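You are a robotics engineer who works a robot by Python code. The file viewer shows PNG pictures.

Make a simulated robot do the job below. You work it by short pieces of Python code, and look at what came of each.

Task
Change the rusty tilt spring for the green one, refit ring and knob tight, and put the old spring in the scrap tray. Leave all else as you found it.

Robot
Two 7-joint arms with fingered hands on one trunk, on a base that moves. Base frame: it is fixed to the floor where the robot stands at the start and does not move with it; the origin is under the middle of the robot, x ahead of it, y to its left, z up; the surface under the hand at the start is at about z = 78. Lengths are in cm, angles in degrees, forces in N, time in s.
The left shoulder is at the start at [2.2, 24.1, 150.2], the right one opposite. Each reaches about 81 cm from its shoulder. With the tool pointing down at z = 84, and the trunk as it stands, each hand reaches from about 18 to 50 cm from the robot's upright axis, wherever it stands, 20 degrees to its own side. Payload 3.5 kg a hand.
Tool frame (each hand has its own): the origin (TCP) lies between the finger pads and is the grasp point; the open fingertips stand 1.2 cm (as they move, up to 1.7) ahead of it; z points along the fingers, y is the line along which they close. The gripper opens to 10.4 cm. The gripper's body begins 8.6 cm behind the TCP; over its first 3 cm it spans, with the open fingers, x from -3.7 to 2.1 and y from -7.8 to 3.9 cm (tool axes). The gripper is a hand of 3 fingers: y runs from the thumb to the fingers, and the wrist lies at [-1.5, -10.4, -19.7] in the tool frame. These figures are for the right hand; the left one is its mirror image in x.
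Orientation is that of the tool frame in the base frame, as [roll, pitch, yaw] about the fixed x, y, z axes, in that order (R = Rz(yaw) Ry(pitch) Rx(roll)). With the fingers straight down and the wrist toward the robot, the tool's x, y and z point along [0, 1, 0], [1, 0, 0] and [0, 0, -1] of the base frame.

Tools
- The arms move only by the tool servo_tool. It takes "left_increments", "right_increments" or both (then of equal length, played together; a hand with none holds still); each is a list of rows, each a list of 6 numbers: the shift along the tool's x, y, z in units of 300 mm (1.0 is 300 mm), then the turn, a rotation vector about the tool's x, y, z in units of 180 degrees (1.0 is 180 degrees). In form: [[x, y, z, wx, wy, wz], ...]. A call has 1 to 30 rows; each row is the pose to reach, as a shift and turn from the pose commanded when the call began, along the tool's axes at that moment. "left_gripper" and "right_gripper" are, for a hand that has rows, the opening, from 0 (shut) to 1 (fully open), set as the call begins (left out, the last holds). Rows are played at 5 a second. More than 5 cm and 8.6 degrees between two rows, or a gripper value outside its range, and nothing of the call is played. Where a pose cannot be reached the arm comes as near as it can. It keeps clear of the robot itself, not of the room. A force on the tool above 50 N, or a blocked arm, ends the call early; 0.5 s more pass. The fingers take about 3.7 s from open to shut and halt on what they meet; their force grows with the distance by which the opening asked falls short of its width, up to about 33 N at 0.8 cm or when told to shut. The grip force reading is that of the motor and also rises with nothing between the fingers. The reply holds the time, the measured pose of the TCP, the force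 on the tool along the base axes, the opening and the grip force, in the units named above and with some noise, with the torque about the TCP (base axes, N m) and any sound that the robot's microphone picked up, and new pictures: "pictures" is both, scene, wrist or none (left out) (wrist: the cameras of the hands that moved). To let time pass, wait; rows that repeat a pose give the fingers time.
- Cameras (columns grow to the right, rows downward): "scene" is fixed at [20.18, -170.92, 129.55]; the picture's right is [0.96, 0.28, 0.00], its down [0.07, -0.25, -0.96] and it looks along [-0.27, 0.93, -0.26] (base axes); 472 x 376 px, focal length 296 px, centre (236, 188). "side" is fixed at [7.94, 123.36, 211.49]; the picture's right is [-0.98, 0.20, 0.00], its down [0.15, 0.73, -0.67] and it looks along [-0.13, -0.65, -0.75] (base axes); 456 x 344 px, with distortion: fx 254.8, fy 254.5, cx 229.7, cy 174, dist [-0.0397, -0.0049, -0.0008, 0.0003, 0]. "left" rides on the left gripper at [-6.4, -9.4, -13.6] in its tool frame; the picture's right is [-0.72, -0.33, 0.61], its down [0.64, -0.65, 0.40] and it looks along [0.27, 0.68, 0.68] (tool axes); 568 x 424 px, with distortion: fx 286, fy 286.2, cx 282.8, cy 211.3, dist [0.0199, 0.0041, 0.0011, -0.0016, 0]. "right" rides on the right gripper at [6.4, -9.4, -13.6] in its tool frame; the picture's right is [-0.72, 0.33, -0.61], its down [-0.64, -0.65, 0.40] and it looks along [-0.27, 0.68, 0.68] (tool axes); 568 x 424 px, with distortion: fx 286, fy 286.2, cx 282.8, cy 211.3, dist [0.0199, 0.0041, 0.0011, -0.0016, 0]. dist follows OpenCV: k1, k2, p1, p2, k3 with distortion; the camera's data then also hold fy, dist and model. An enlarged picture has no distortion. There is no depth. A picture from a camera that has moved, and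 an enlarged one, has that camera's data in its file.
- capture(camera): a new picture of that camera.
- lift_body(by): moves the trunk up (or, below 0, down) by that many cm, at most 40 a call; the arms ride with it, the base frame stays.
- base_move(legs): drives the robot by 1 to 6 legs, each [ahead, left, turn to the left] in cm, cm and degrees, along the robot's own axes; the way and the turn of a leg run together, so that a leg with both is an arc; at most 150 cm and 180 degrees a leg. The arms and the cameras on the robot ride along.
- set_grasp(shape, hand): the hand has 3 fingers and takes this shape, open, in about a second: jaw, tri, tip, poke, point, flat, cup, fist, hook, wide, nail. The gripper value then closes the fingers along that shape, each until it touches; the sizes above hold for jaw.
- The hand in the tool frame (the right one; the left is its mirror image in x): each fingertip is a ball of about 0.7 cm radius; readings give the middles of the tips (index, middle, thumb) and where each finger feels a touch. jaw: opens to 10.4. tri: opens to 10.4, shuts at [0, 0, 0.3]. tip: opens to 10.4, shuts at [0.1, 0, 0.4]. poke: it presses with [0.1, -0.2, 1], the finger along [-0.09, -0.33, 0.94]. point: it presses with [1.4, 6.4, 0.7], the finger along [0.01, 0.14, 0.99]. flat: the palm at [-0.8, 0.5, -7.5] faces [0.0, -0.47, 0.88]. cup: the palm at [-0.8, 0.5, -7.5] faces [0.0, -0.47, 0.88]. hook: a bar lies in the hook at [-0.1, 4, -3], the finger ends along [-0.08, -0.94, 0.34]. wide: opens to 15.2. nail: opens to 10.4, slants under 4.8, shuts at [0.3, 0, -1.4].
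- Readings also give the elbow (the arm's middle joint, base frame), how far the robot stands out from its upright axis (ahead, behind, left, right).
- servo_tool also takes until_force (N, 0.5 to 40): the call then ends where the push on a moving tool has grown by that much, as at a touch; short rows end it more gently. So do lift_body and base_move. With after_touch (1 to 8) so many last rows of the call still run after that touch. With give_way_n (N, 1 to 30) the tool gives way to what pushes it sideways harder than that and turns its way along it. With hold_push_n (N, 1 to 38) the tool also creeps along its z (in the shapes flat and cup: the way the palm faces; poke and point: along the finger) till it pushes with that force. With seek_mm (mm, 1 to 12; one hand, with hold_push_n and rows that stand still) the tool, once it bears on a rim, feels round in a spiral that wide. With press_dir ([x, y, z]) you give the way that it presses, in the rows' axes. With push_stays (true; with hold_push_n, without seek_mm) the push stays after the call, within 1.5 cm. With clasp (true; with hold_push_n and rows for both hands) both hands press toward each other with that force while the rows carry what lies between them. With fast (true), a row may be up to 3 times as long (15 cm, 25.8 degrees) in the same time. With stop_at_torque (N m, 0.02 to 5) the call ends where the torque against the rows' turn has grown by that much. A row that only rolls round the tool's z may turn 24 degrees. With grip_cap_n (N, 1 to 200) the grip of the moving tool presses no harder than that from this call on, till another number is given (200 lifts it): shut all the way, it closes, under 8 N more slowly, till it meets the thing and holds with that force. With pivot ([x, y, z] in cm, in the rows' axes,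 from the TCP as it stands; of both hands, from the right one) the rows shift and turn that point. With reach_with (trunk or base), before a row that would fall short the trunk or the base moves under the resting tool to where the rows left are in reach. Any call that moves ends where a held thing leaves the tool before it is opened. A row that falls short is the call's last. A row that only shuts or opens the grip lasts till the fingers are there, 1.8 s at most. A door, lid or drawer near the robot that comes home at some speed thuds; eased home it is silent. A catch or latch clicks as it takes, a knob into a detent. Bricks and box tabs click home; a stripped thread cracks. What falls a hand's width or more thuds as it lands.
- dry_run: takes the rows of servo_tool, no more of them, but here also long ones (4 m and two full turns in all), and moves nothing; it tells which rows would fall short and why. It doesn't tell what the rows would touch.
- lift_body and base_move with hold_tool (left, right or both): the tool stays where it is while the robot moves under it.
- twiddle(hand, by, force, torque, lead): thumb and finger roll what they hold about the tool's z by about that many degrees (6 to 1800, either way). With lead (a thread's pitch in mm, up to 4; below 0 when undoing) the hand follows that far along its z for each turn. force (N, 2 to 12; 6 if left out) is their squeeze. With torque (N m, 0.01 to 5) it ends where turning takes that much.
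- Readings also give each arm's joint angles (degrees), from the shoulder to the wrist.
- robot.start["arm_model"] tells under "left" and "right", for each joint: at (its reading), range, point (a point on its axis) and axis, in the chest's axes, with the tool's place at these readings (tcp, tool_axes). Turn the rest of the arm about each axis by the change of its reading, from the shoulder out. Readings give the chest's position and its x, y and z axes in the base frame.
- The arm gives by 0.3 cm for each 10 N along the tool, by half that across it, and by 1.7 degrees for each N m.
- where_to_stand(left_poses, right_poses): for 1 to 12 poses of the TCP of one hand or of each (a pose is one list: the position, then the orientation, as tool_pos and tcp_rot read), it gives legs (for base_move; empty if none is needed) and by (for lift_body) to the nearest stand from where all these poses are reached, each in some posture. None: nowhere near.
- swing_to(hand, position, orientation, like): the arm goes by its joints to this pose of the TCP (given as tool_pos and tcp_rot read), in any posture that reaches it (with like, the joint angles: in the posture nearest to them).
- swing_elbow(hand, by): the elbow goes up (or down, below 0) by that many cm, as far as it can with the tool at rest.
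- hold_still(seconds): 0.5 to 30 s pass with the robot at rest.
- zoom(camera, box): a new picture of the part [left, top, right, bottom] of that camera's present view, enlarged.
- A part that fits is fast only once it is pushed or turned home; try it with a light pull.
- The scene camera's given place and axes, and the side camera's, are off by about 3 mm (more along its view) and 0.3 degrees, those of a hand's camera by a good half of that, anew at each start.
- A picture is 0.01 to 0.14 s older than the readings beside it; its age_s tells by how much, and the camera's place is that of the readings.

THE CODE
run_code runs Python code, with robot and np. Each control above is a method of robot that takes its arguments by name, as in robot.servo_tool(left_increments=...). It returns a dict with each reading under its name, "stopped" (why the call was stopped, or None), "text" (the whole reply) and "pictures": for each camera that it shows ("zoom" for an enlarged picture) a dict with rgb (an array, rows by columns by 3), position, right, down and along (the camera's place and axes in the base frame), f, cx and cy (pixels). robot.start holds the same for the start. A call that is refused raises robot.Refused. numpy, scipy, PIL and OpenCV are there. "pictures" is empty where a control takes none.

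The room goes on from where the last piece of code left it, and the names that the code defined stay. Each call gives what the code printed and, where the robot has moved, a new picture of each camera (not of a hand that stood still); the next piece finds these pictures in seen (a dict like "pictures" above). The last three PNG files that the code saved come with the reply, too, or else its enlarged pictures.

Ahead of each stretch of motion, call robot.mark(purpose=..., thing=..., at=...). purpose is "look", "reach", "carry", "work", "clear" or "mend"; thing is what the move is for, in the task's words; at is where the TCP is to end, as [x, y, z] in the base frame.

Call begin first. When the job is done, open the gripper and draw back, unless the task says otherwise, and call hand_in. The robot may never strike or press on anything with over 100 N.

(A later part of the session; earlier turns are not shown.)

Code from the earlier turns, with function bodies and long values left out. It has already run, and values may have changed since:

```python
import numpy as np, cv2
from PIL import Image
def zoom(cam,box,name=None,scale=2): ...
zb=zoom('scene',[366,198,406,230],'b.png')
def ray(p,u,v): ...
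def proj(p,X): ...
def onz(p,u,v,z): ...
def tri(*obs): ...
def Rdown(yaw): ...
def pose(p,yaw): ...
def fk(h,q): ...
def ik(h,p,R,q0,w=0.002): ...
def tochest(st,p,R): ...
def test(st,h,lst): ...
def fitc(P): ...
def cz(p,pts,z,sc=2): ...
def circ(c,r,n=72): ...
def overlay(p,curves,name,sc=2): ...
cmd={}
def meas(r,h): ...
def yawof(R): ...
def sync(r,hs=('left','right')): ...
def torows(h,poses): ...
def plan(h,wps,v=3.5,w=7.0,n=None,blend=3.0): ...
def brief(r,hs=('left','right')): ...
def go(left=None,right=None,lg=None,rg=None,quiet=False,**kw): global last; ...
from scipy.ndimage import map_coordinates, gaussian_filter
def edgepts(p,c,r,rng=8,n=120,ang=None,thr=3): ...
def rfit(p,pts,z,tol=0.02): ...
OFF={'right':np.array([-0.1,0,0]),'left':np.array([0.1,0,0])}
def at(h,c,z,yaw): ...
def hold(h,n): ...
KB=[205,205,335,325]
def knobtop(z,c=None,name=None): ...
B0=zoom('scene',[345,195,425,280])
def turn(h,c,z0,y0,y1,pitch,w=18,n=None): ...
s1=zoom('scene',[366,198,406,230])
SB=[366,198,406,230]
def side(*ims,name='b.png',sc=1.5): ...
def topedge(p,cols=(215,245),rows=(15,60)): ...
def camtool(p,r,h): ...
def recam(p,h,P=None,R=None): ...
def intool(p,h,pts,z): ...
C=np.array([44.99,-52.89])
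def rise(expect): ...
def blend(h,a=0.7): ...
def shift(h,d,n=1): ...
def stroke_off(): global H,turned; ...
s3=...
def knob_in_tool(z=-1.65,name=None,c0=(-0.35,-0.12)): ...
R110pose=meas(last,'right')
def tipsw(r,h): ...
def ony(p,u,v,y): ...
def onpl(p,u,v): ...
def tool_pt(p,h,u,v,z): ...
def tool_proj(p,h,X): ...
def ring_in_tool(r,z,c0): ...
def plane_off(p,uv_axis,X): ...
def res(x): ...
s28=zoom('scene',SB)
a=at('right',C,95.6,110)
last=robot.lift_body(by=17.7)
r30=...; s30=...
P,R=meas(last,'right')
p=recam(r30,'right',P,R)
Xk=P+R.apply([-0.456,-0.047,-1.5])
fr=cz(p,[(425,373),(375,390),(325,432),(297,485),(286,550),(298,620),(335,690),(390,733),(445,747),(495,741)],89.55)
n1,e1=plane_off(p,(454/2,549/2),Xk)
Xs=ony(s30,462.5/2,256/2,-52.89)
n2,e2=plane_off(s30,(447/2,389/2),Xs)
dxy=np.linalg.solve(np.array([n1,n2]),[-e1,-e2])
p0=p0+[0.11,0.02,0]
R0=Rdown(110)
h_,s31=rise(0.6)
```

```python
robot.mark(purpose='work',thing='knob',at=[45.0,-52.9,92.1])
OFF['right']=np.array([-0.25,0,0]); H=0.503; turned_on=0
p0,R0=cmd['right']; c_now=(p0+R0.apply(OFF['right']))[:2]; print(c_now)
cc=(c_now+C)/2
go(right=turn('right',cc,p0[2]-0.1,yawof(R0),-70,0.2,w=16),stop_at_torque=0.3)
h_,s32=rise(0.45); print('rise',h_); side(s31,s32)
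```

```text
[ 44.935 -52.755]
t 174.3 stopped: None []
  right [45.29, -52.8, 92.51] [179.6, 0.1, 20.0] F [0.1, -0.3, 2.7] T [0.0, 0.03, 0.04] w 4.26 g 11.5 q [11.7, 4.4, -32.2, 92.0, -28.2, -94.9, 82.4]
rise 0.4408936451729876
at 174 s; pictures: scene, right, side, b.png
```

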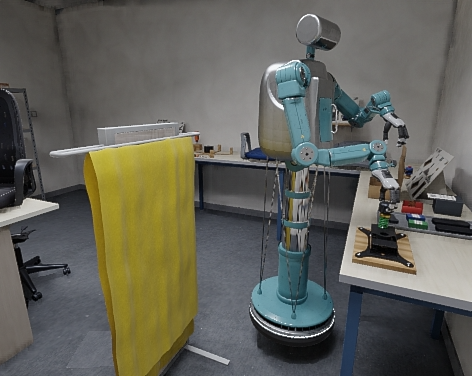

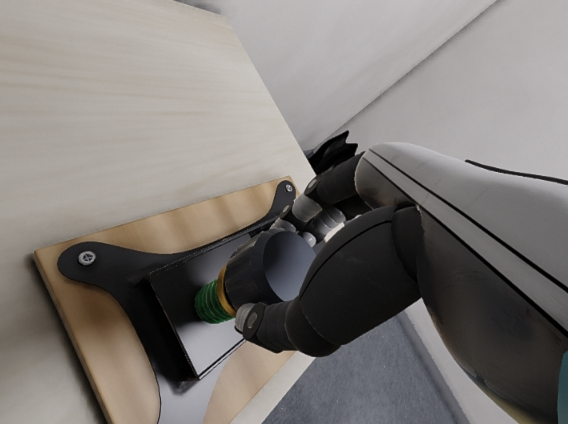

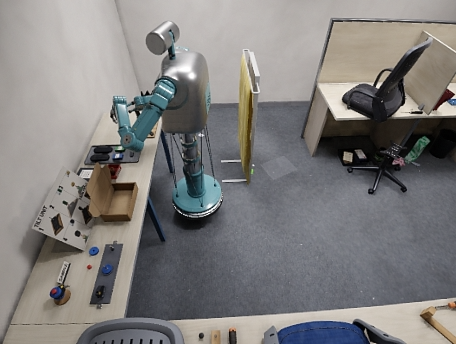

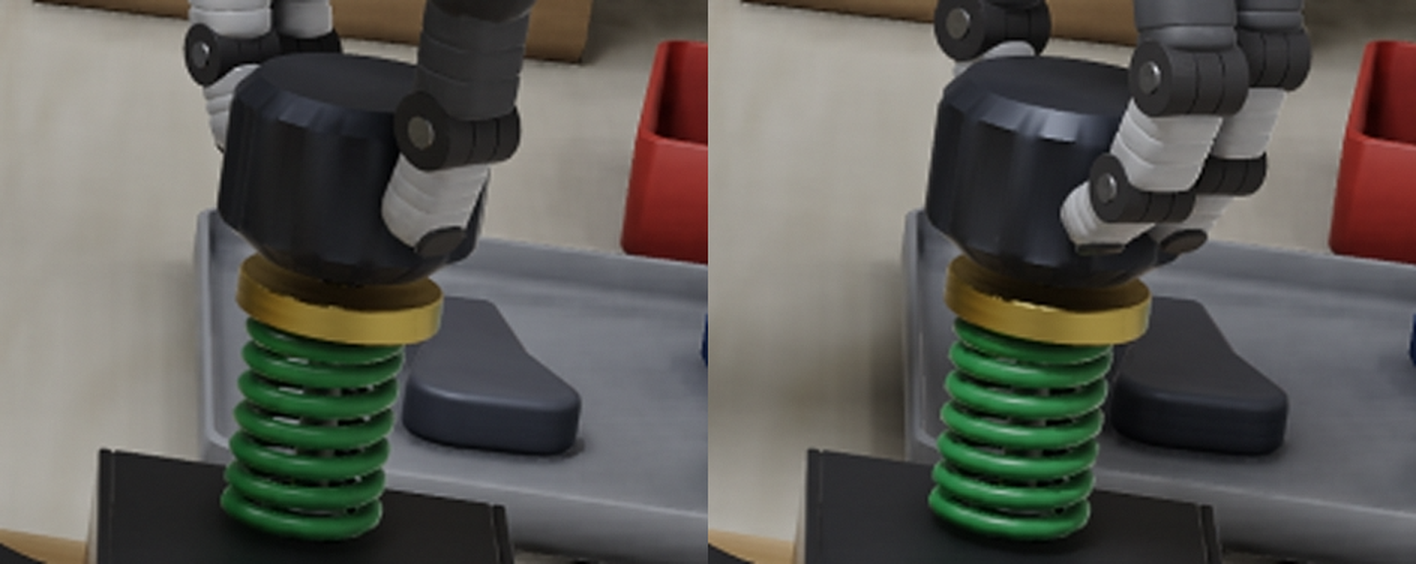

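```python
H=0.441; turned_on=180
def regrip(y0=115,cap=14,w=4.0):
    go(right=hold('right',1),rg=6.1,quiet=True); blend('right',0.3)
    z0=cmd['right'][0][2]; z1=92.1+H; ya=yawof(cmd['right'][1])
    go(right=turn('right',C,z0,ya,y0,(z1-z0)*360/(y0-ya),w=22),quiet=True)
    print('free-air err',meas(last,'right')[0]-cmd['right'][0],last['right_tcp_rot'],last['stopped'])
    if last['stopped']: return False
    go(right=hold('right',1),rg=w,grip_cap_n=cap,quiet=True); return True
def stroke_on():
    global H,turned_on
    if not regrip(): return 9,None
    go(right=turn('right',C,cmd['right'][0][2],115,-73,0.16,w=20),stop_at_torque=0.3)
    h_,s=rise(H-0.06); turned_on+=188; print('turned',turned_on,'rise',round(h_,3),'step',round(H-h_,3)); st=H-h_; H=h_
    return st,s
for i in range(6):
    st_,s33=stroke_on()
    if last['stopped'] or not 0.045<st_<0.085: break
side(zb,s33)
```

```text
free-air err [ 0.107 -0.224  0.049] [-179.7, 0.3, -154.7] None
t 182.2 stopped: None []
  right [45.3, -52.97, 92.48] [180.0, 0.2, 16.9] F [0.7, 3.4, 0.6] T [0.1, 0.04, 0.04] w 4.32 g 12.5 q [13.8, 5.6, -34.4, 90.7, -25.6, -97.5, 86.8]
turned 368 rise 0.375 step 0.066
free-air err [ 0.067 -0.034  0.065] [179.8, 0.0, -154.8] None
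t 190.2 stopped: None []
  right [45.35, -52.89, 92.35] [-179.9, -0.3, 17.4] F [-1.3, 1.9, -0.1] T [0.0, -0.01, 0.01] w 4.29 g 10.4 q [15.2, 8.2, -37.7, 91.2, -22.3, -98.3, 89.7]
turned 556 rise 0.31 step 0.065
free-air err [ 0.007 -0.064 -0.03 ] [180.0, 0.0, -154.8] None
t 198.4 stopped: None []
  right [45.34, -52.87, 92.44] [180.0, -0.2, 17.1] F [-0.9, 2.9, 0.0] T [0.0, -0.02, 0.02] w 4.33 g 14.4 q [16.8, 10.0, -40.6, 91.0, -19.7, -99.3, 92.3]
turned 744 rise 0.245 step 0.065
free-air err [-0.093  0.026  0.045] [180.0, -0.1, -155.3] None
t 206.6 stopped: None []
  right [45.36, -52.69, 92.26] [179.9, -0.3, 17.0] F [-0.1, 1.4, 2.2] T [0.05, 0.06, 0.01] w 4.26 g 10.2 q [18.0, 10.9, -42.5, 90.5, -18.0, -99.9, 94.2]
turned 932 rise 0.176 step 0.069
free-air err [0.077 0.046 0.004] [179.9, 0.0, -155.0] None
t 214.9 stopped: None []
  right [45.33, -52.8, 92.2] [-180.0, -0.4, 16.5] F [-0.5, -1.1, 1.7] T [0.01, -0.01, 0.02] w 4.19 g 8.2 q [18.6, 11.7, -43.5, 90.5, -16.7, -100.1, 95.5]
turned 1120 rise 0.113 step 0.063
free-air err [-0.113 -0.024  0.057] [180.0, 0.1, -154.9] None
t 223.1 stopped: None []
  right [45.12, -52.88, 92.27] [-180.0, -0.2, 16.8] F [-1.0, -1.0, 0.5] T [0.01, 0.0, 0.04] w 4.34 g 13.1 q [18.7, 11.7, -43.8, 90.4, -16.7, -100.2, 95.6]
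turned 1308 rise 0.05 step 0.063
at 223 s; pictures: scene, right, side, b.png
```

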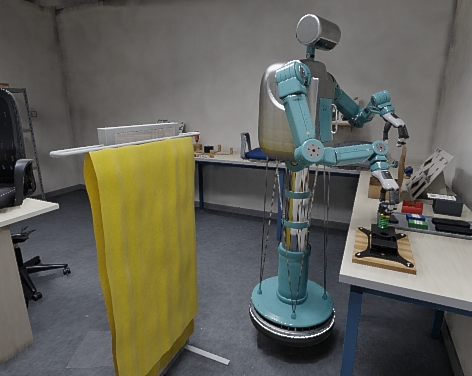

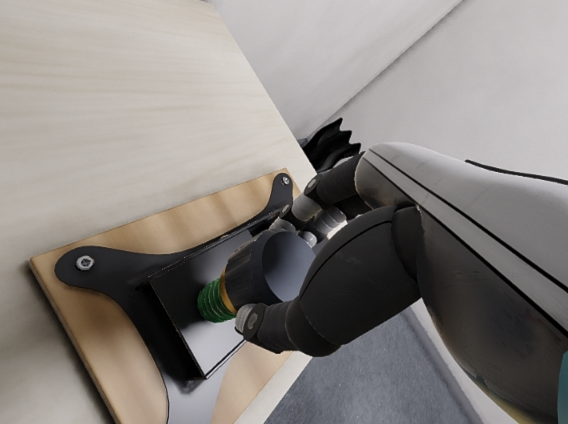

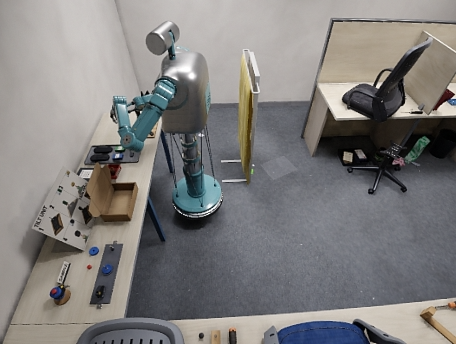

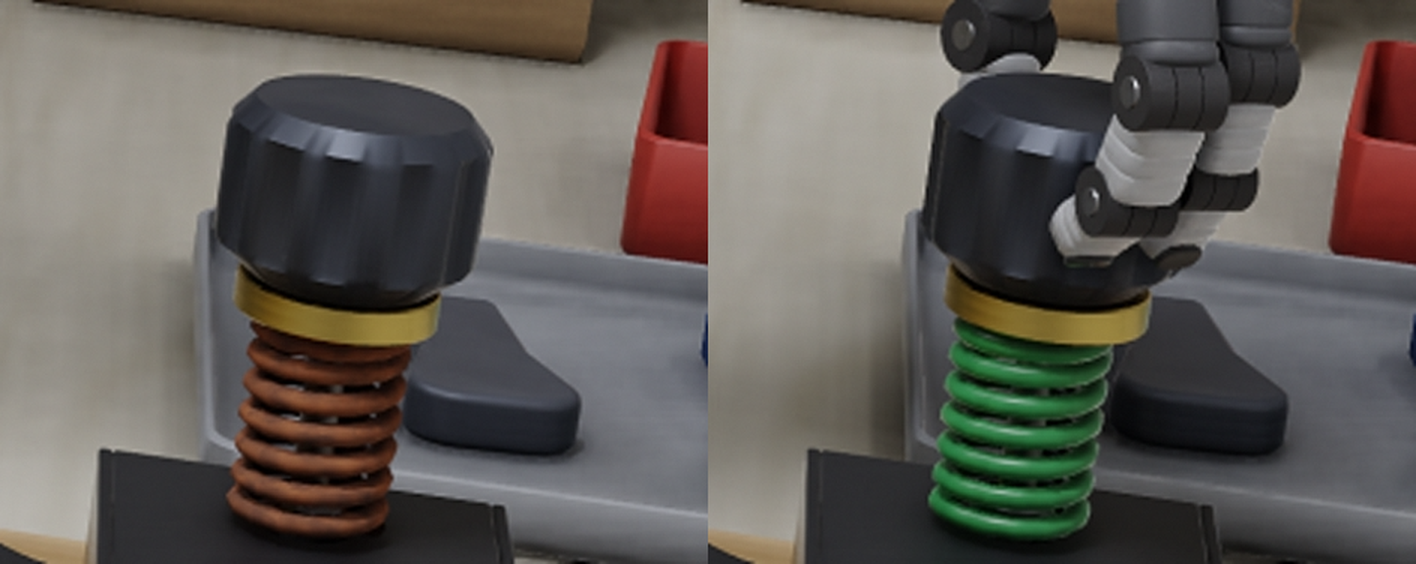

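```python
if regrip(115,cap=22,w=3.7):
    z0=cmd['right'][0][2]
    ys=[106,88,69,50,32,16,4,-4]+list(np.arange(-9,-74,-4.0))
    T=[(np.array(at('right',C,z0+0.14*(y-115)/360,y)[:3]),Rdown(y)) for y in ys]
    go(right=T,stop_at_torque=0.35)
    print(last['text'])
    h_,s34=rise(0.0); print('rise',h_,'yaw',yawof(meas(last,'right')[1])); side(zb,s34)
    kt=knob_in_tool(z=-1.5,c0=(-0.5,0.03),name='a.png')
```

```text
free-air err [0.057 0.026 0.01 ] [179.7, 0.1, -154.9] None
t 233.3 stopped: None []
  right [45.33, -52.82, 92.03] [-180.0, 0.2, 17.1] F [1.2, 2.4, 0.4] T [-0.04, -0.05, 0.18] w 4.15 g 18.0 q [20.0, 12.8, -46.0, 90.2, -14.6, -100.7, 97.1]
time: 233.3
left_tool_pos: [50.92, -20.08, 112.72]
left_tcp_rot: [-179.7, 0.0, 45.1]
left_contact_force: [1.2, -0.2, 0.8]
left_ft_torque: [0.01, -0.02, -0.02]
left_width: 4.51
left_gripper_force: 0.0
left_shape: jaw
left_fingertips: [[-0.58, 2.98, 0.55], [1.13, 3.04, 0.37], [0.01, -3.15, 0.3]]
left_joint angles: [36.8, 46.6, -44.7, 133.1, 42.1, -82.2, 34.5]
left_elbow: [38.6, 13.98, 123.19]
right_tool_pos: [45.33, -52.82, 92.03]
right_tcp_rot: [-180.0, 0.2, 17.1]
right_contact_force: [1.2, 2.4, 0.4]
right_ft_torque: [-0.04, -0.05, 0.18]
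right_width: 4.15
right_gripper_force: 18.0
right_shape: jaw
right_fingertips: [[0.72, 2.79, 0.32], [-1.18, 2.92, 0.3], [-0.11, -2.87, 0.33]]
right_touch: [[0.5, 2.52, 0.44], [-0.85, 2.47, 0.32], [-0.17, -2.46, 0.28]]
right_joint angles: [20.0, 12.8, -46.0, 90.2, -14.6, -100.7, 97.1]
right_elbow: [15.59, -55.92, 112.25]
right joints allow a turn about the tool's z of: [110.0, -260.0]
trunk travel left (down, up): [-49.6, 25.9]
robot x, y, heading: [10.06, -24.68, -15.5]
stands out: [46.1, 24.0, 52.0, 35.9]
chest position: [10.59, -24.54, 140.13]
chest axes: [[0.9627, -0.2696, -0.0242], [0.2697, 0.963, -0.0002], [0.0233, -0.0063, 0.9997]]
rise -0.015110633940936945 yaw -72.9
knob in tool x,y,r [-0.578  0.1    2.175  0.003] 63
at 233 s; pictures: scene, side, b.png, a.png
```

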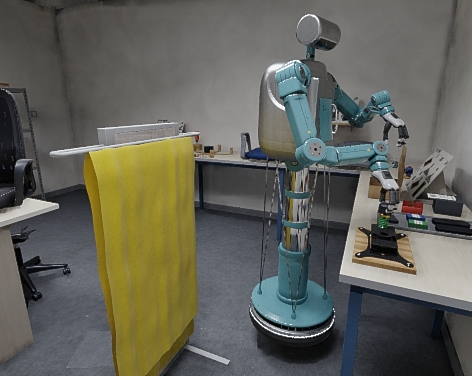

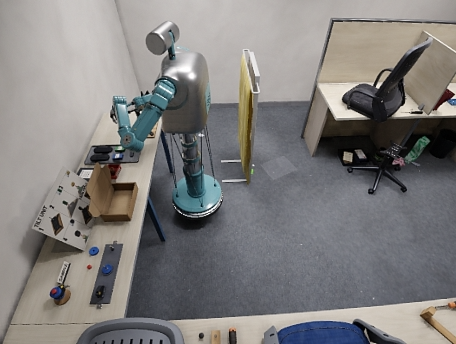

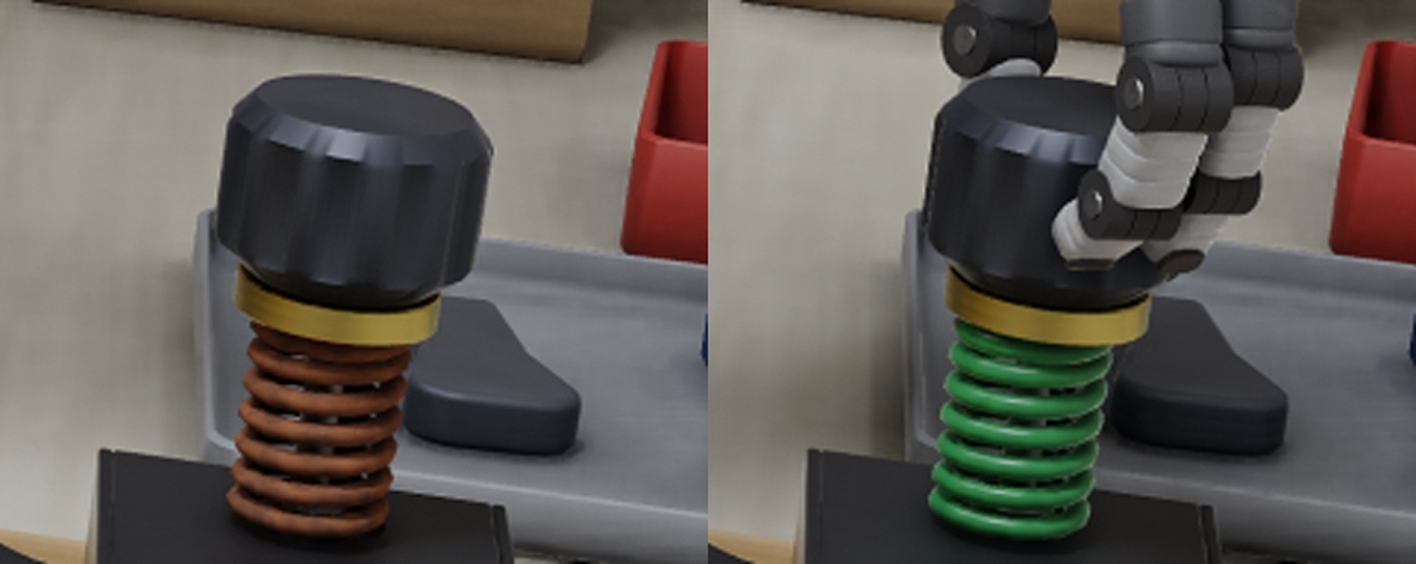

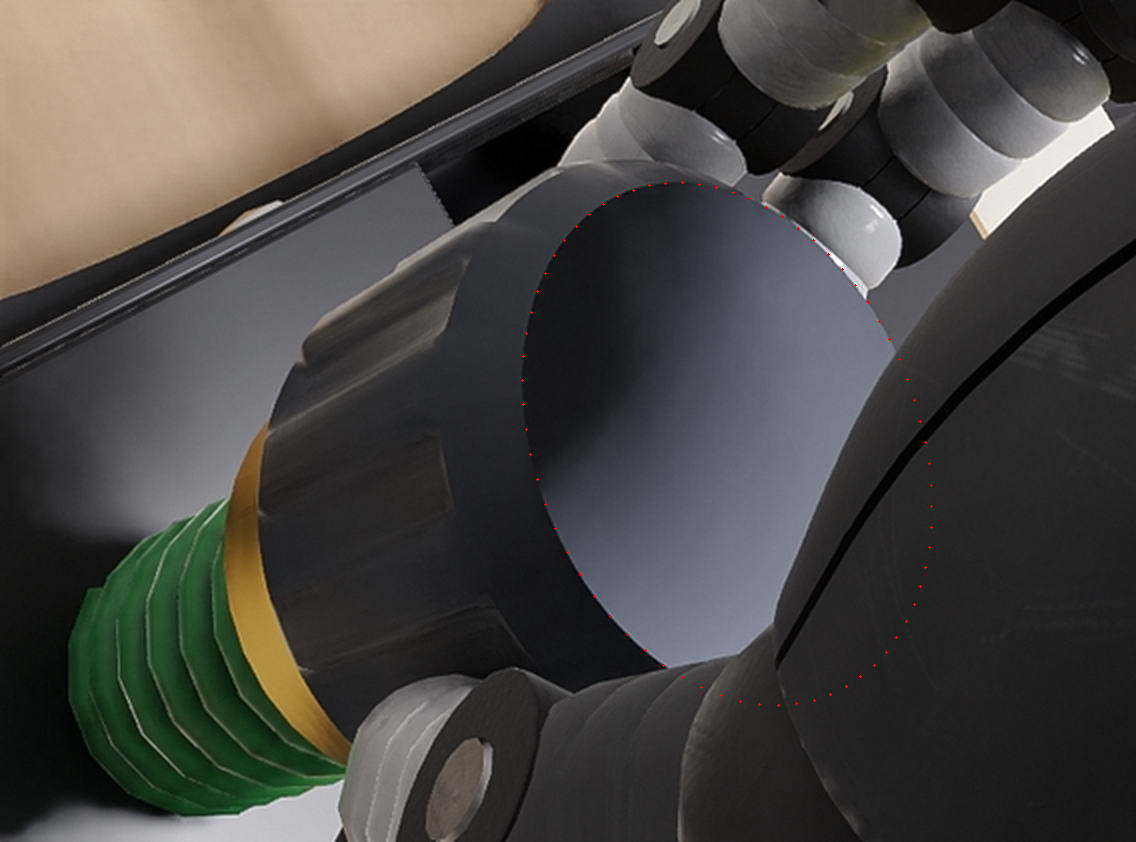

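```python
def tighten(deg,dt,step=2.5):
    p0,R0=cmd['right']; y0=yawof(R0); c=(p0+R0.apply(OFF['right']))[:2]
    ys=np.arange(y0-step,y0-deg-0.1,-step)
    go(right=[(np.array(at('right',c,p0[2],y)[:3]),Rdown(y)) for y in ys],stop_at_torque=dt)
    h_,s=rise(-0.02); print('rise',h_,'yaw',yawof(meas(last,'right')[1]),last['right_fingertips']); return s
s35=tighten(20,0.2)
kt2=zoom('right',KB); side(kt[1],kt2,name='a.png',sc=1.2); side(s34,s35)
```

```text
t 235.7 stopped: None []
  right [45.35, -52.96, 92.24] [179.7, 0.0, -2.6] F [1.2, -0.5, 0.4] T [-0.03, -0.01, 0.29] w 4.08 g 16.5 q [22.0, 4.8, -40.0, 80.9, -18.4, -108.2, 108.4]
rise 0.01880146472025176 yaw -92.60000000000001 [[0.65, 2.89, 0.45], [-1.1, 2.89, 0.35], [-0.11, -2.87, 0.33]]
at 236 s; pictures: scene, right, side, a.png, b.png
```

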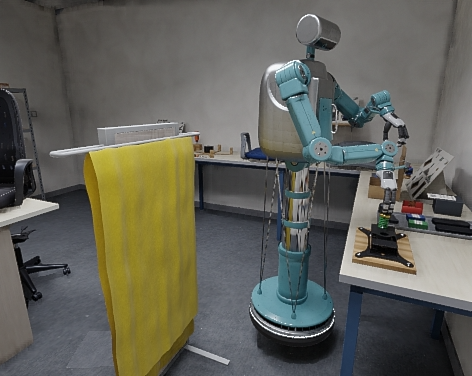

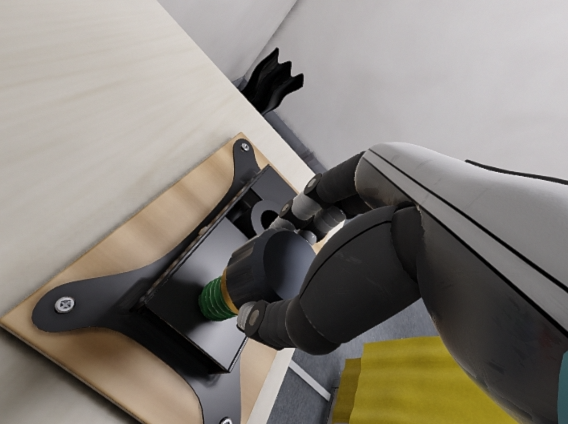

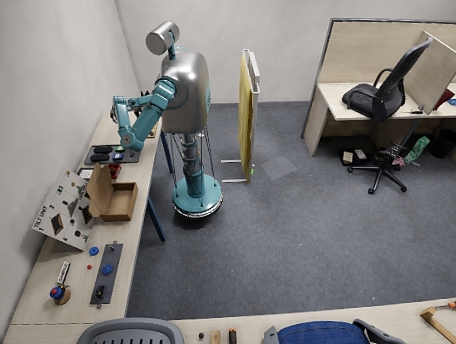

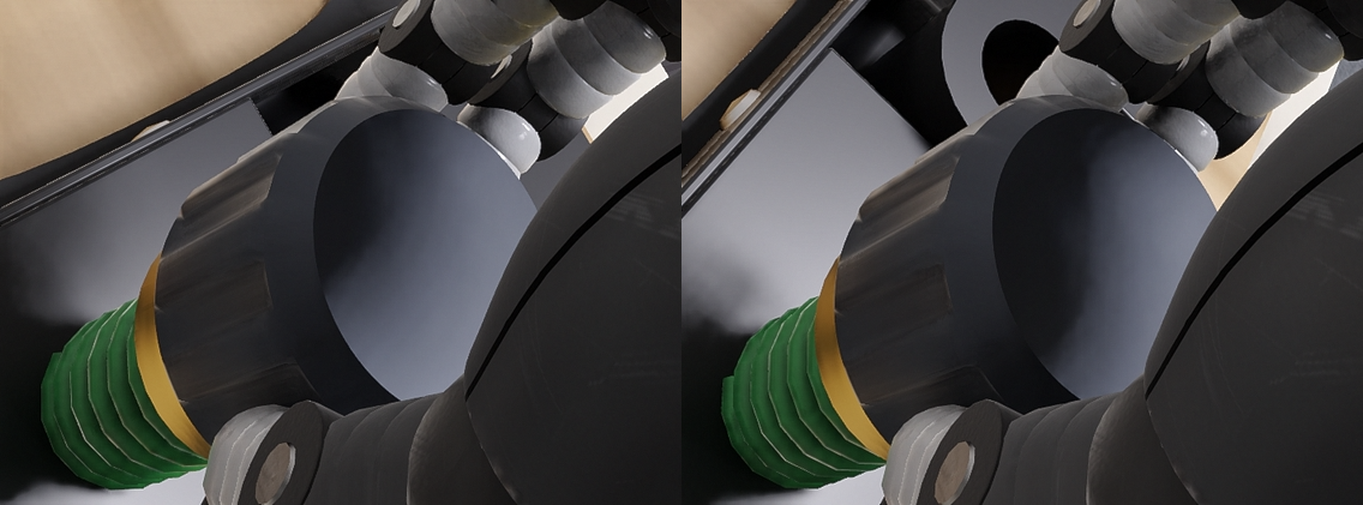

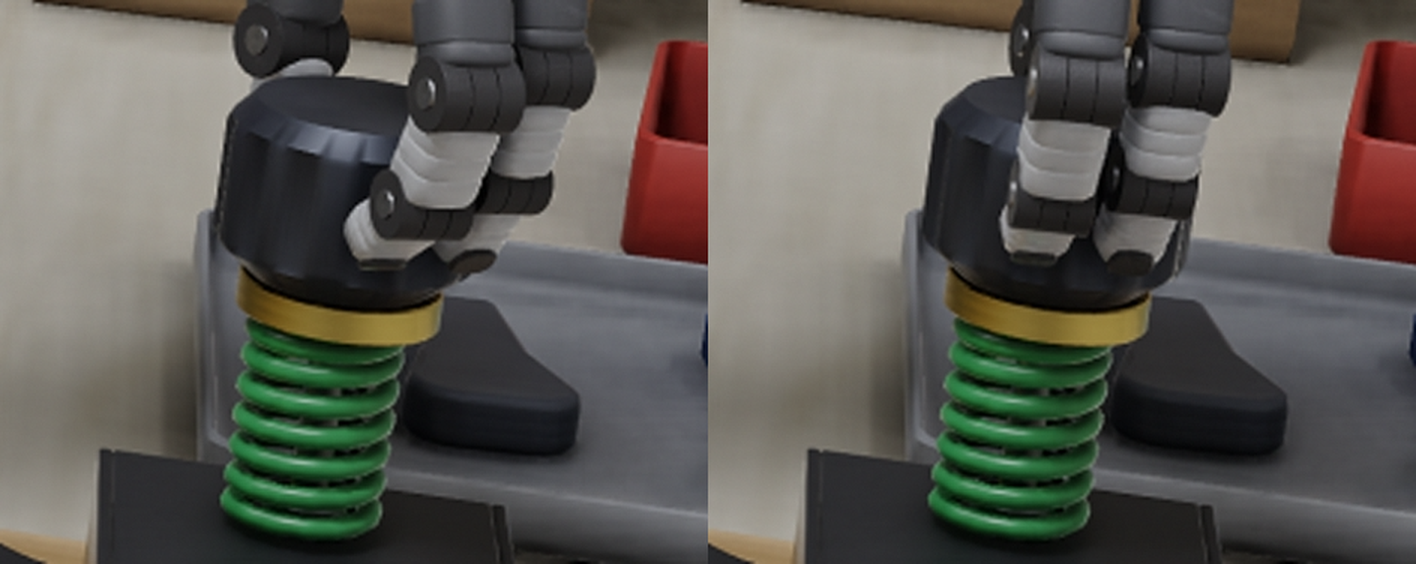

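```python
H=-0.02
if regrip(15,cap=28,w=3.5):
    k_a=zoom('right',KB); brief(last,['right'])
    s36=tighten(84,0.6,step=4)
    print(last['text'][-420:])
    k_b=zoom('right',KB); side(k_a,k_b,name='a.png',sc=1.2)
    B2=zoom('scene',[345,195,425,280]); side(B0,B2)
```

```text
free-air err [-0.025  0.059 -0.12 ] [-179.8, 0.2, 105.2] None
t 240.0 stopped: None []
  right [44.91, -52.62, 91.92] [-179.7, 0.0, 105.1] F [-1.7, 1.6, 0.4] T [0.01, 0.02, 0.0] w 3.9 g 22.8 q [31.0, 45.7, -66.3, 100.5, 27.9, -42.0, 31.1]
t 244.0 stopped: stopped in row 9 (right hand): the torque grew by the amount asked; the commanded pose is now the measured one []
  right [45.11, -52.41, 92.01] [179.8, -0.1, 74.3] F [0.0, 2.5, -0.3] T [0.02, 0.05, 0.46] w 3.93 g 17.8 q [21.1, 36.2, -56.3, 103.8, 4.1, -64.2, 61.7]
rise -0.028450416873037957 yaw -15.700349067090931 [[0.66, 2.72, 0.39], [-1.16, 2.88, 0.43], [0.12, -2.9, 0.42]]
 allow a turn about the tool's z of: [120.0, -60.0]
trunk travel left (down, up): [-49.5, 25.9]
robot x, y, heading: [10.05, -24.69, -15.6]
stands out: [47.9, 24.0, 52.0, 47.4]
chest position: [10.55, -24.58, 140.13]
chest axes: [[0.9626, -0.2697, -0.0239], [0.2698, 0.9629, 0.0002], [0.023, -0.0066, 0.9997]]
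stopped in row 9 (right hand): the torque grew by the amount asked; the commanded pose is now the measured one
at 244 s; pictures: scene, right, side, a.png, b.png
```

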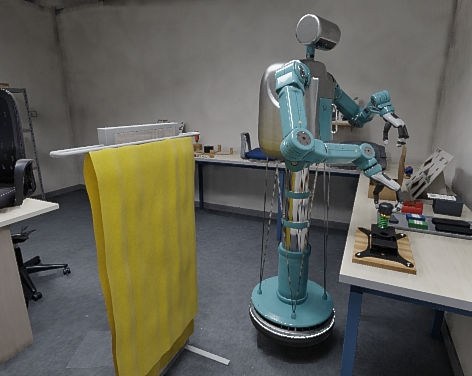

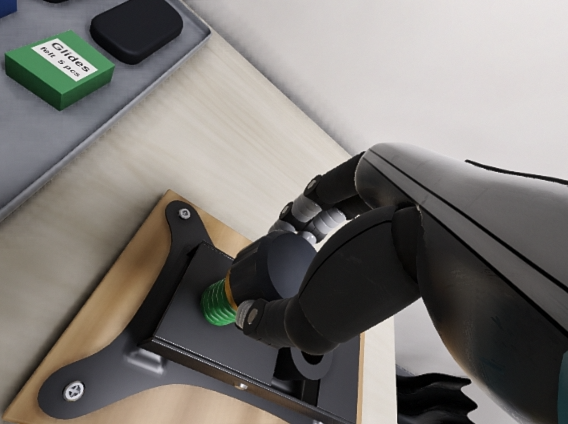

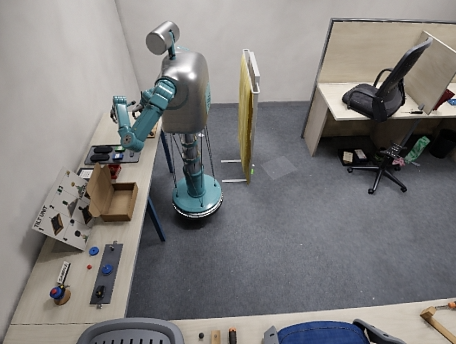

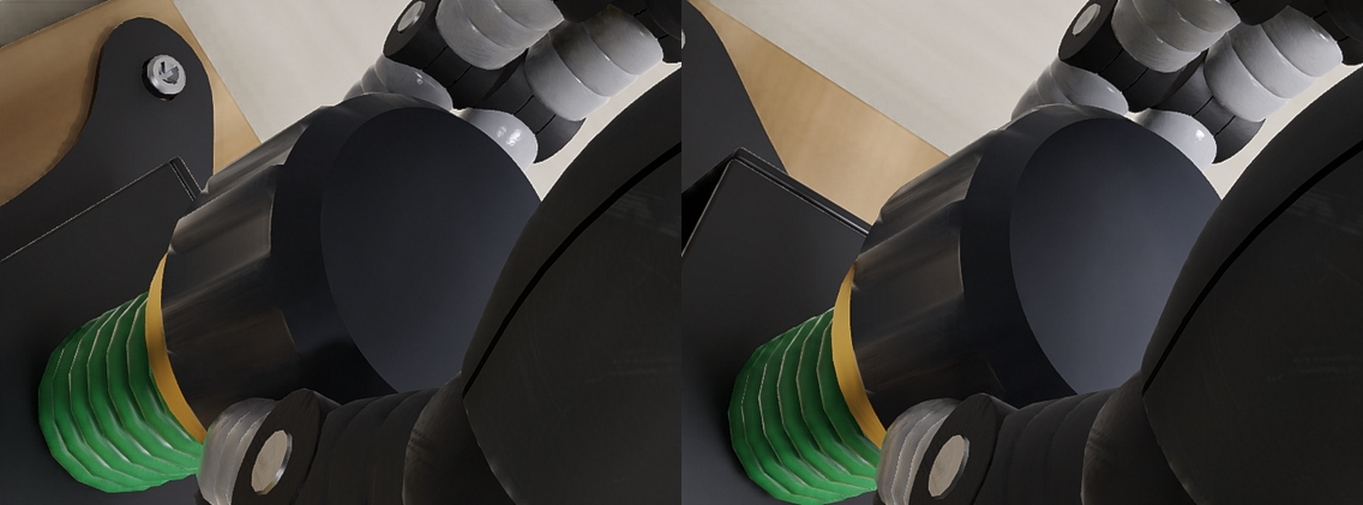

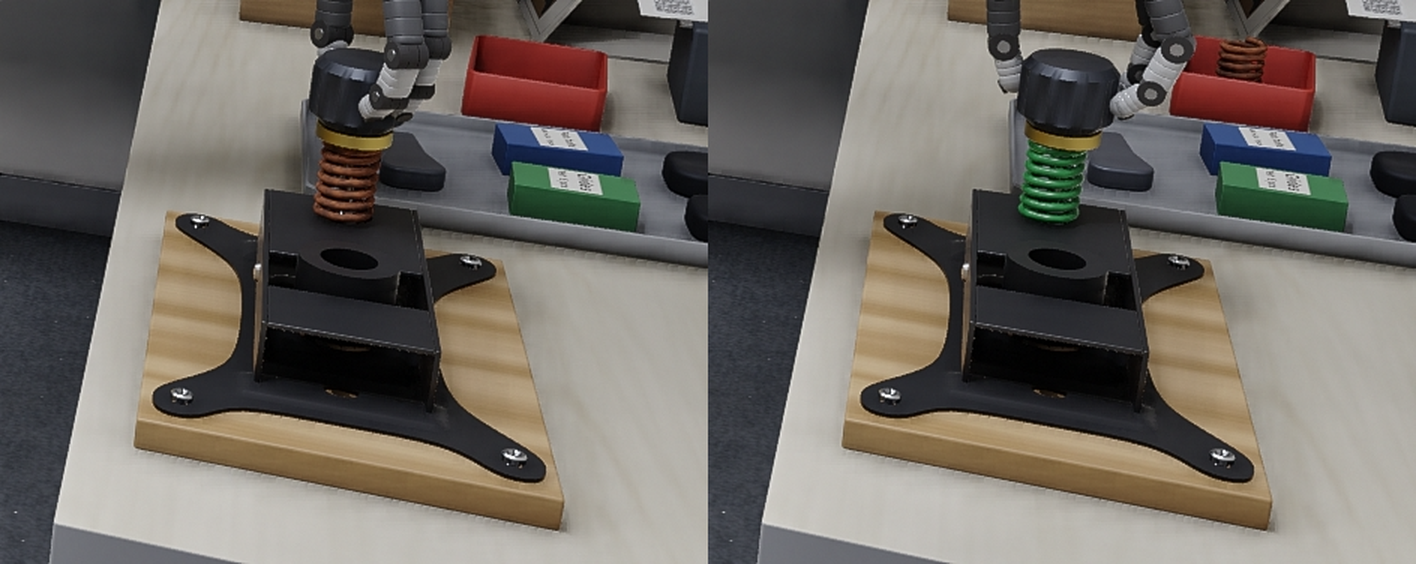

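```python
robot.mark(purpose='clear',thing='knob',at=[41,-55,106])
go(right=hold('right',1),rg=6.2,quiet=True)
p0,R0=cmd['right']
go(right=plan('right',[(p0[0],p0[1],99,-15.7),(41,-55,106,-15.7)],v=2.5,blend=2),rg=10.4)
h_,s37=rise(-0.02); print('rise',h_); side(zb,s37)
f1=zoom('side',[20,100,190,320],'a.png')
f2=zoom('scene',[345,135,472,290],'c.png')
```

```text
t 247.5 stopped: None []
  right [41.02, -54.97, 105.83] [179.6, -0.3, 73.5] F [0.0, -0.1, -0.6] T [0.01, -0.01, 0.0] w 9.62 g 0.1 q [24.1, 50.2, -47.0, 132.2, 18.9, -83.8, 61.1]
rise -0.0095221530418753
at 249 s; pictures: scene, right, side, b.png, a.png, c.png
```

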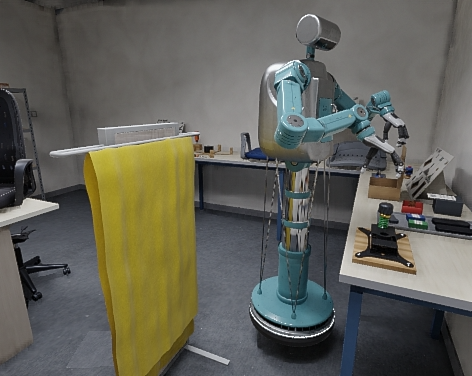

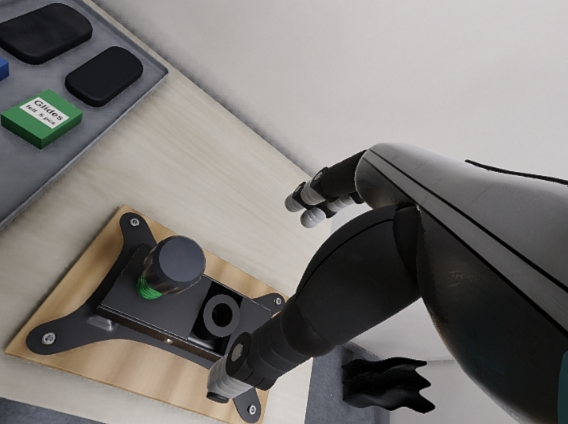

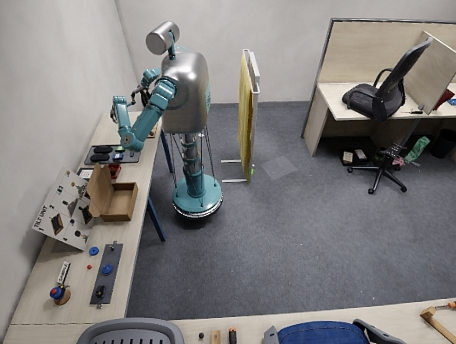

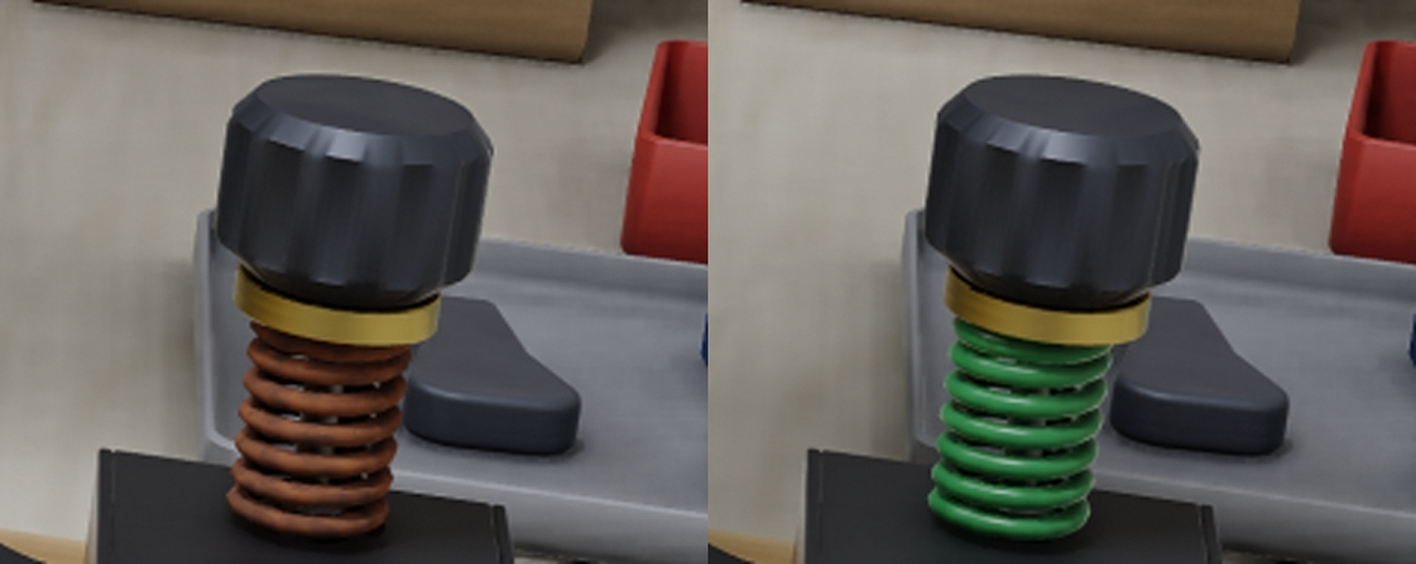

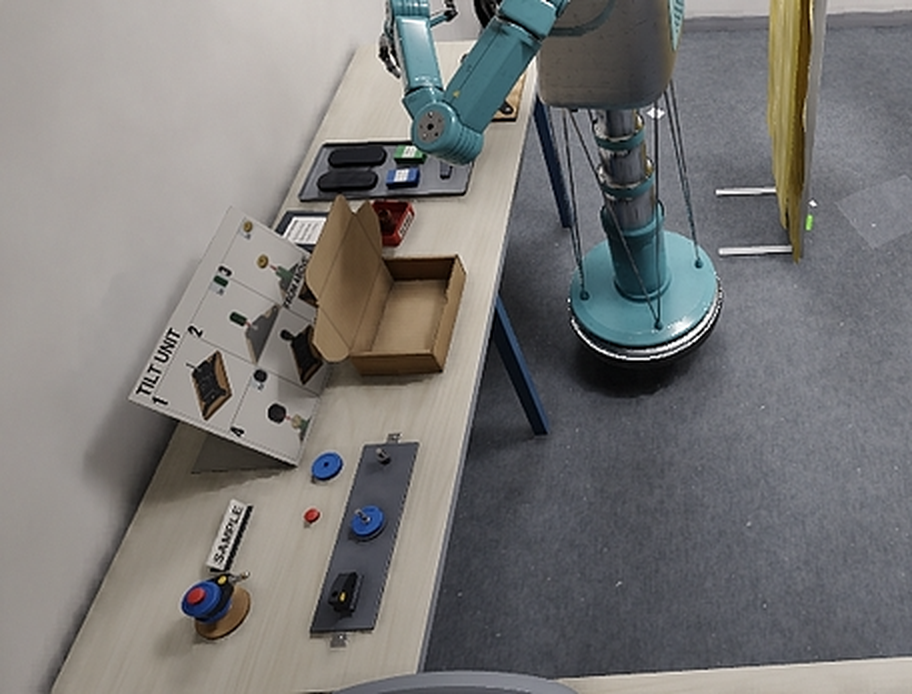

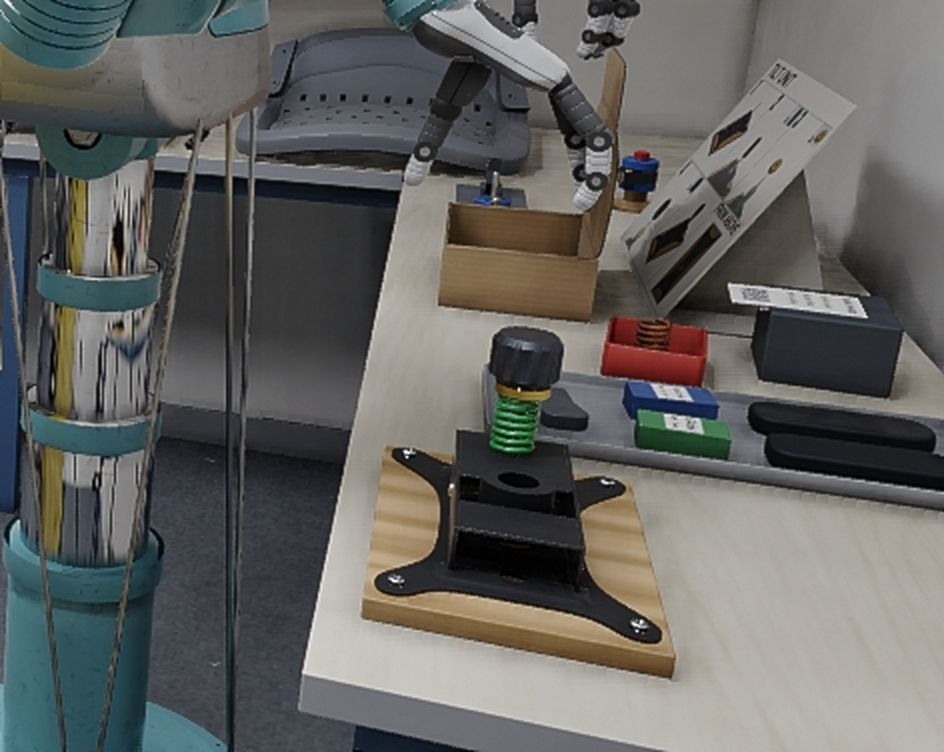

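```python
for i in range(3): print(rise(-0.02)[0])
s38=zoom('scene',SB)
def crop(p): 
    a=p['rgb'][35:245,130:340].astype(float); a=np.clip((a/255)**0.6*255,0,255).astype('uint8'); return np.array(Image.fromarray(a).resize((480,480),Image.LANCZOS))
Image.fromarray(np.hstack([crop(zb),crop(s36),crop(s38)])).save('a.png')
for p in (zb,s1,s34,s36,s37,s38): print(topedge(p,(225,285),(40,62))[::6].round(2))
```

```text
-0.009430312389543677
-0.008911847172645395
-0.009158916352156998
[49.6  50.24 50.51 51.4  52.36 52.97 54.34 55.68 56.61 58.27]
[49.55 50.14 50.45 51.22 52.25 52.92 54.3  55.68 56.61 58.19]
[50.88 50.46 51.04 52.01 52.47 53.7  54.48 56.11 48.71 56.06]
[50.46 50.66 51.47 52.32 52.75 54.06 54.82 56.32 57.83 59.31]
[50.08 50.41 50.69 51.8  52.4  53.52 54.38 55.81 57.05 58.41]
[50.09 50.4  50.71 51.78 52.4  53.52 54.38 55.84 57.06 58.42]
at 251 s; pictures: a.png
```

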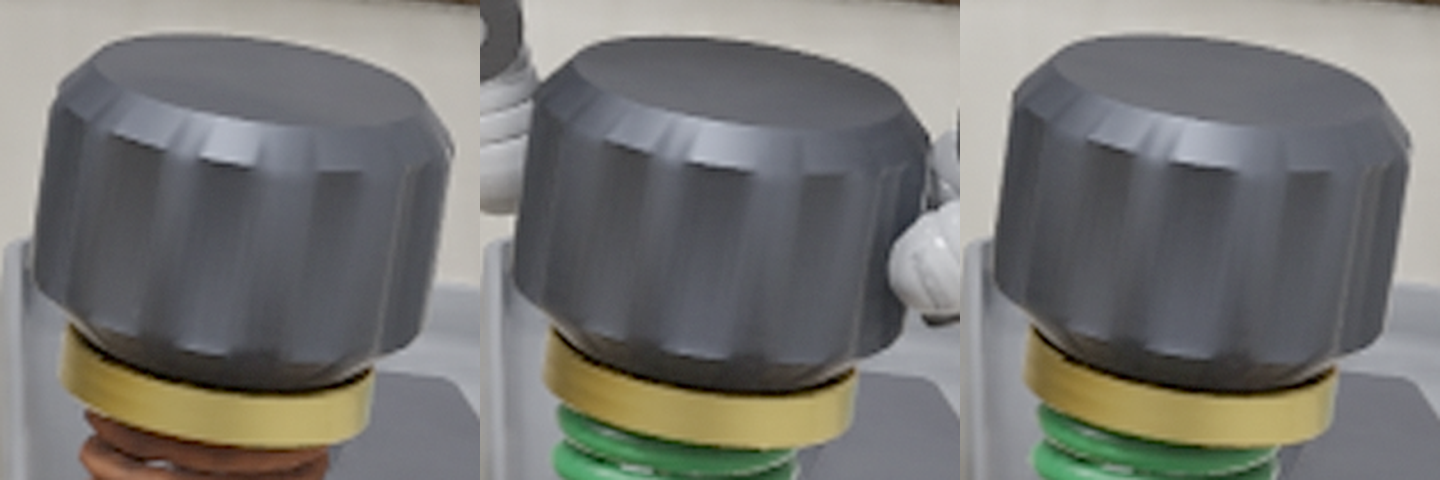

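```python
def dif(a,b): return np.clip(128+(b['rgb'].astype(float)-a['rgb'])*3,0,255).astype('uint8')
Image.fromarray(np.hstack([dif(s36,s38),dif(zb,s38),dif(s28,s38)])).save('a.png')
def sh(a,b,box):
    l,t,r,bt=box; f=lambda p:(lambda g:(g-gaussian_filter(g,6)).astype(np.float32))(p['rgb'].astype(float).mean(2))
    A=f(a);B=f(b); W=np.array([[1,0,l],[0,1,t]],np.float32)
    cc,W=cv2.findTransformECC(A[t:bt,l:r],B,W,cv2.MOTION_TRANSLATION,(3,200,1e-6),None,3); return (W[:,2]-[l,t]).round(2),round(cc,2)
for nm,bx in [('flutes',(165,85,290,180)),('knob left/top',(155,42,290,75)),('ring',(165,195,285,235)),('spring',(148,240,265,360)),('housing',(55,290,140,340))]:
    print(nm,'s36->s38',sh(s36,s38,bx),'zb->s38',sh(zb,s38,bx),'s33->s36',sh(s33,s36,bx) if nm in('ring','spring','housing') else '')
rz=zoom('right',[125,222,225,312],'b.png')
```

```text
flutes s36->s38 (array([ 1.62, -0.23]), 0.99) zb->s38 (array([4.64, 1.24]), 0.93) s33->s36 
knob left/top s36->s38 (array([ 0.16, -0.51]), 0.98) zb->s38 (array([-0.06,  0.27]), 0.99) s33->s36 
ring s36->s38 (array([-0.07, -0.43]), 0.99) zb->s38 (array([ 1.23, -0.14]), 0.94) s33->s36 (array([0.51, 0.76]), 0.97)
spring s36->s38 (array([-0.04, -0.16]), 0.99) zb->s38 (array([-3.81,  1.59]), 0.86) s33->s36 (array([-0.11,  0.03]), 0.97)
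housing s36->s38 (array([-0.03,  0.04]), 0.99) zb->s38 (array([0.43, 0.01]), 0.97) s33->s36 (array([ 0.1 , -0.07]), 0.93)
at 253 s; pictures: a.png, b.png
```

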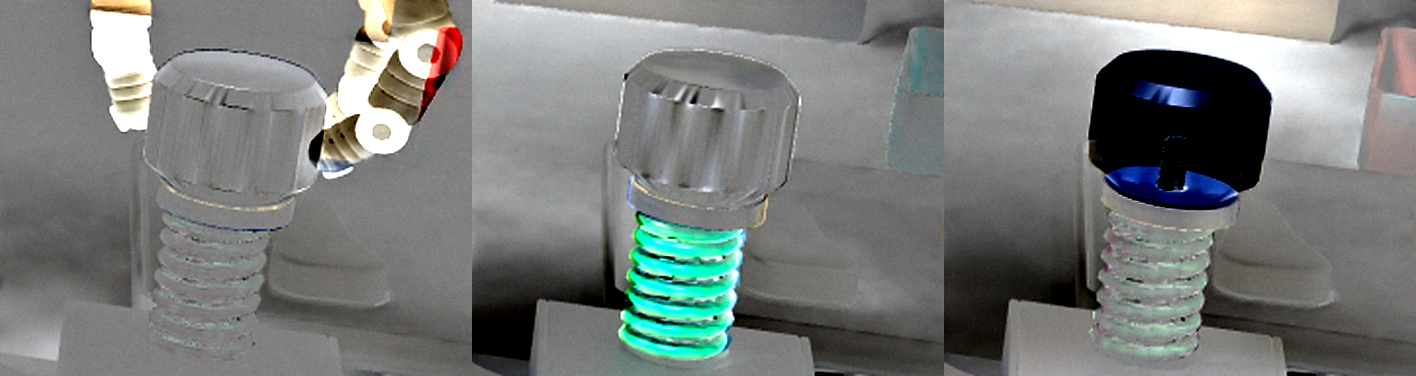

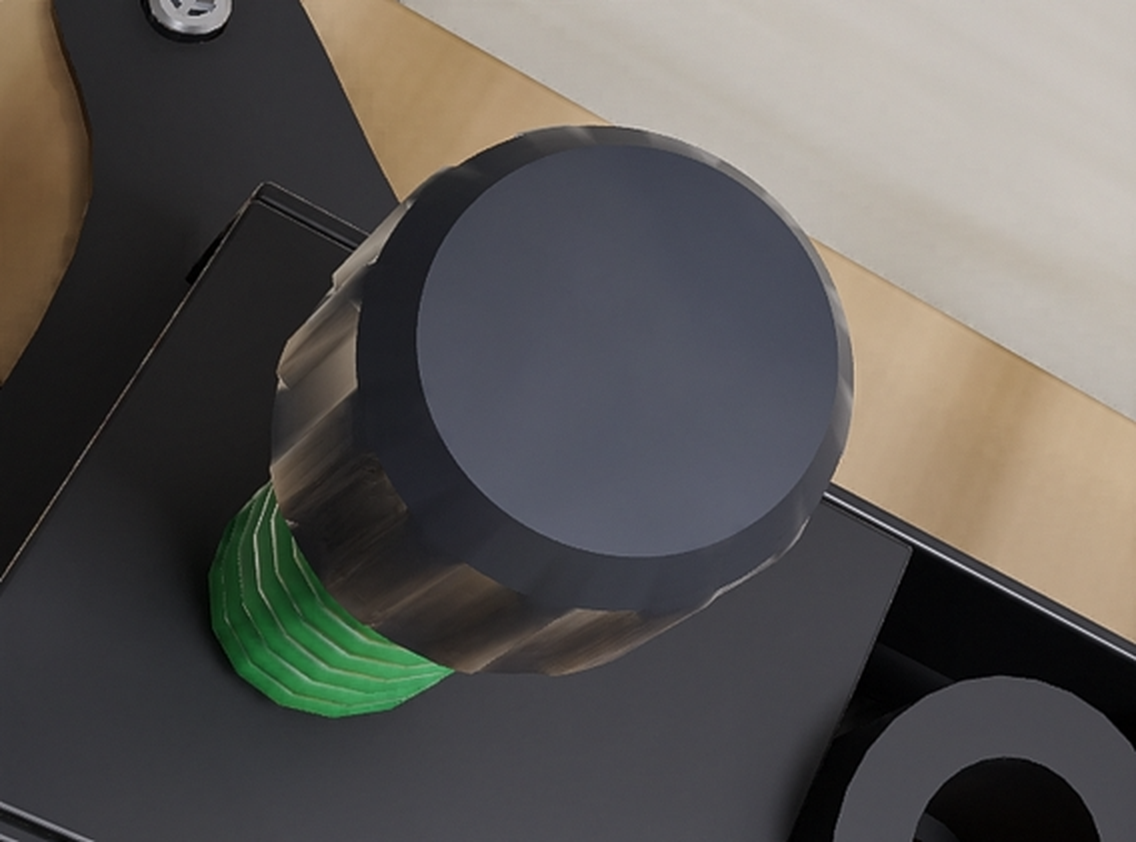

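Request:
hand_in()

```text
Handed in.
```

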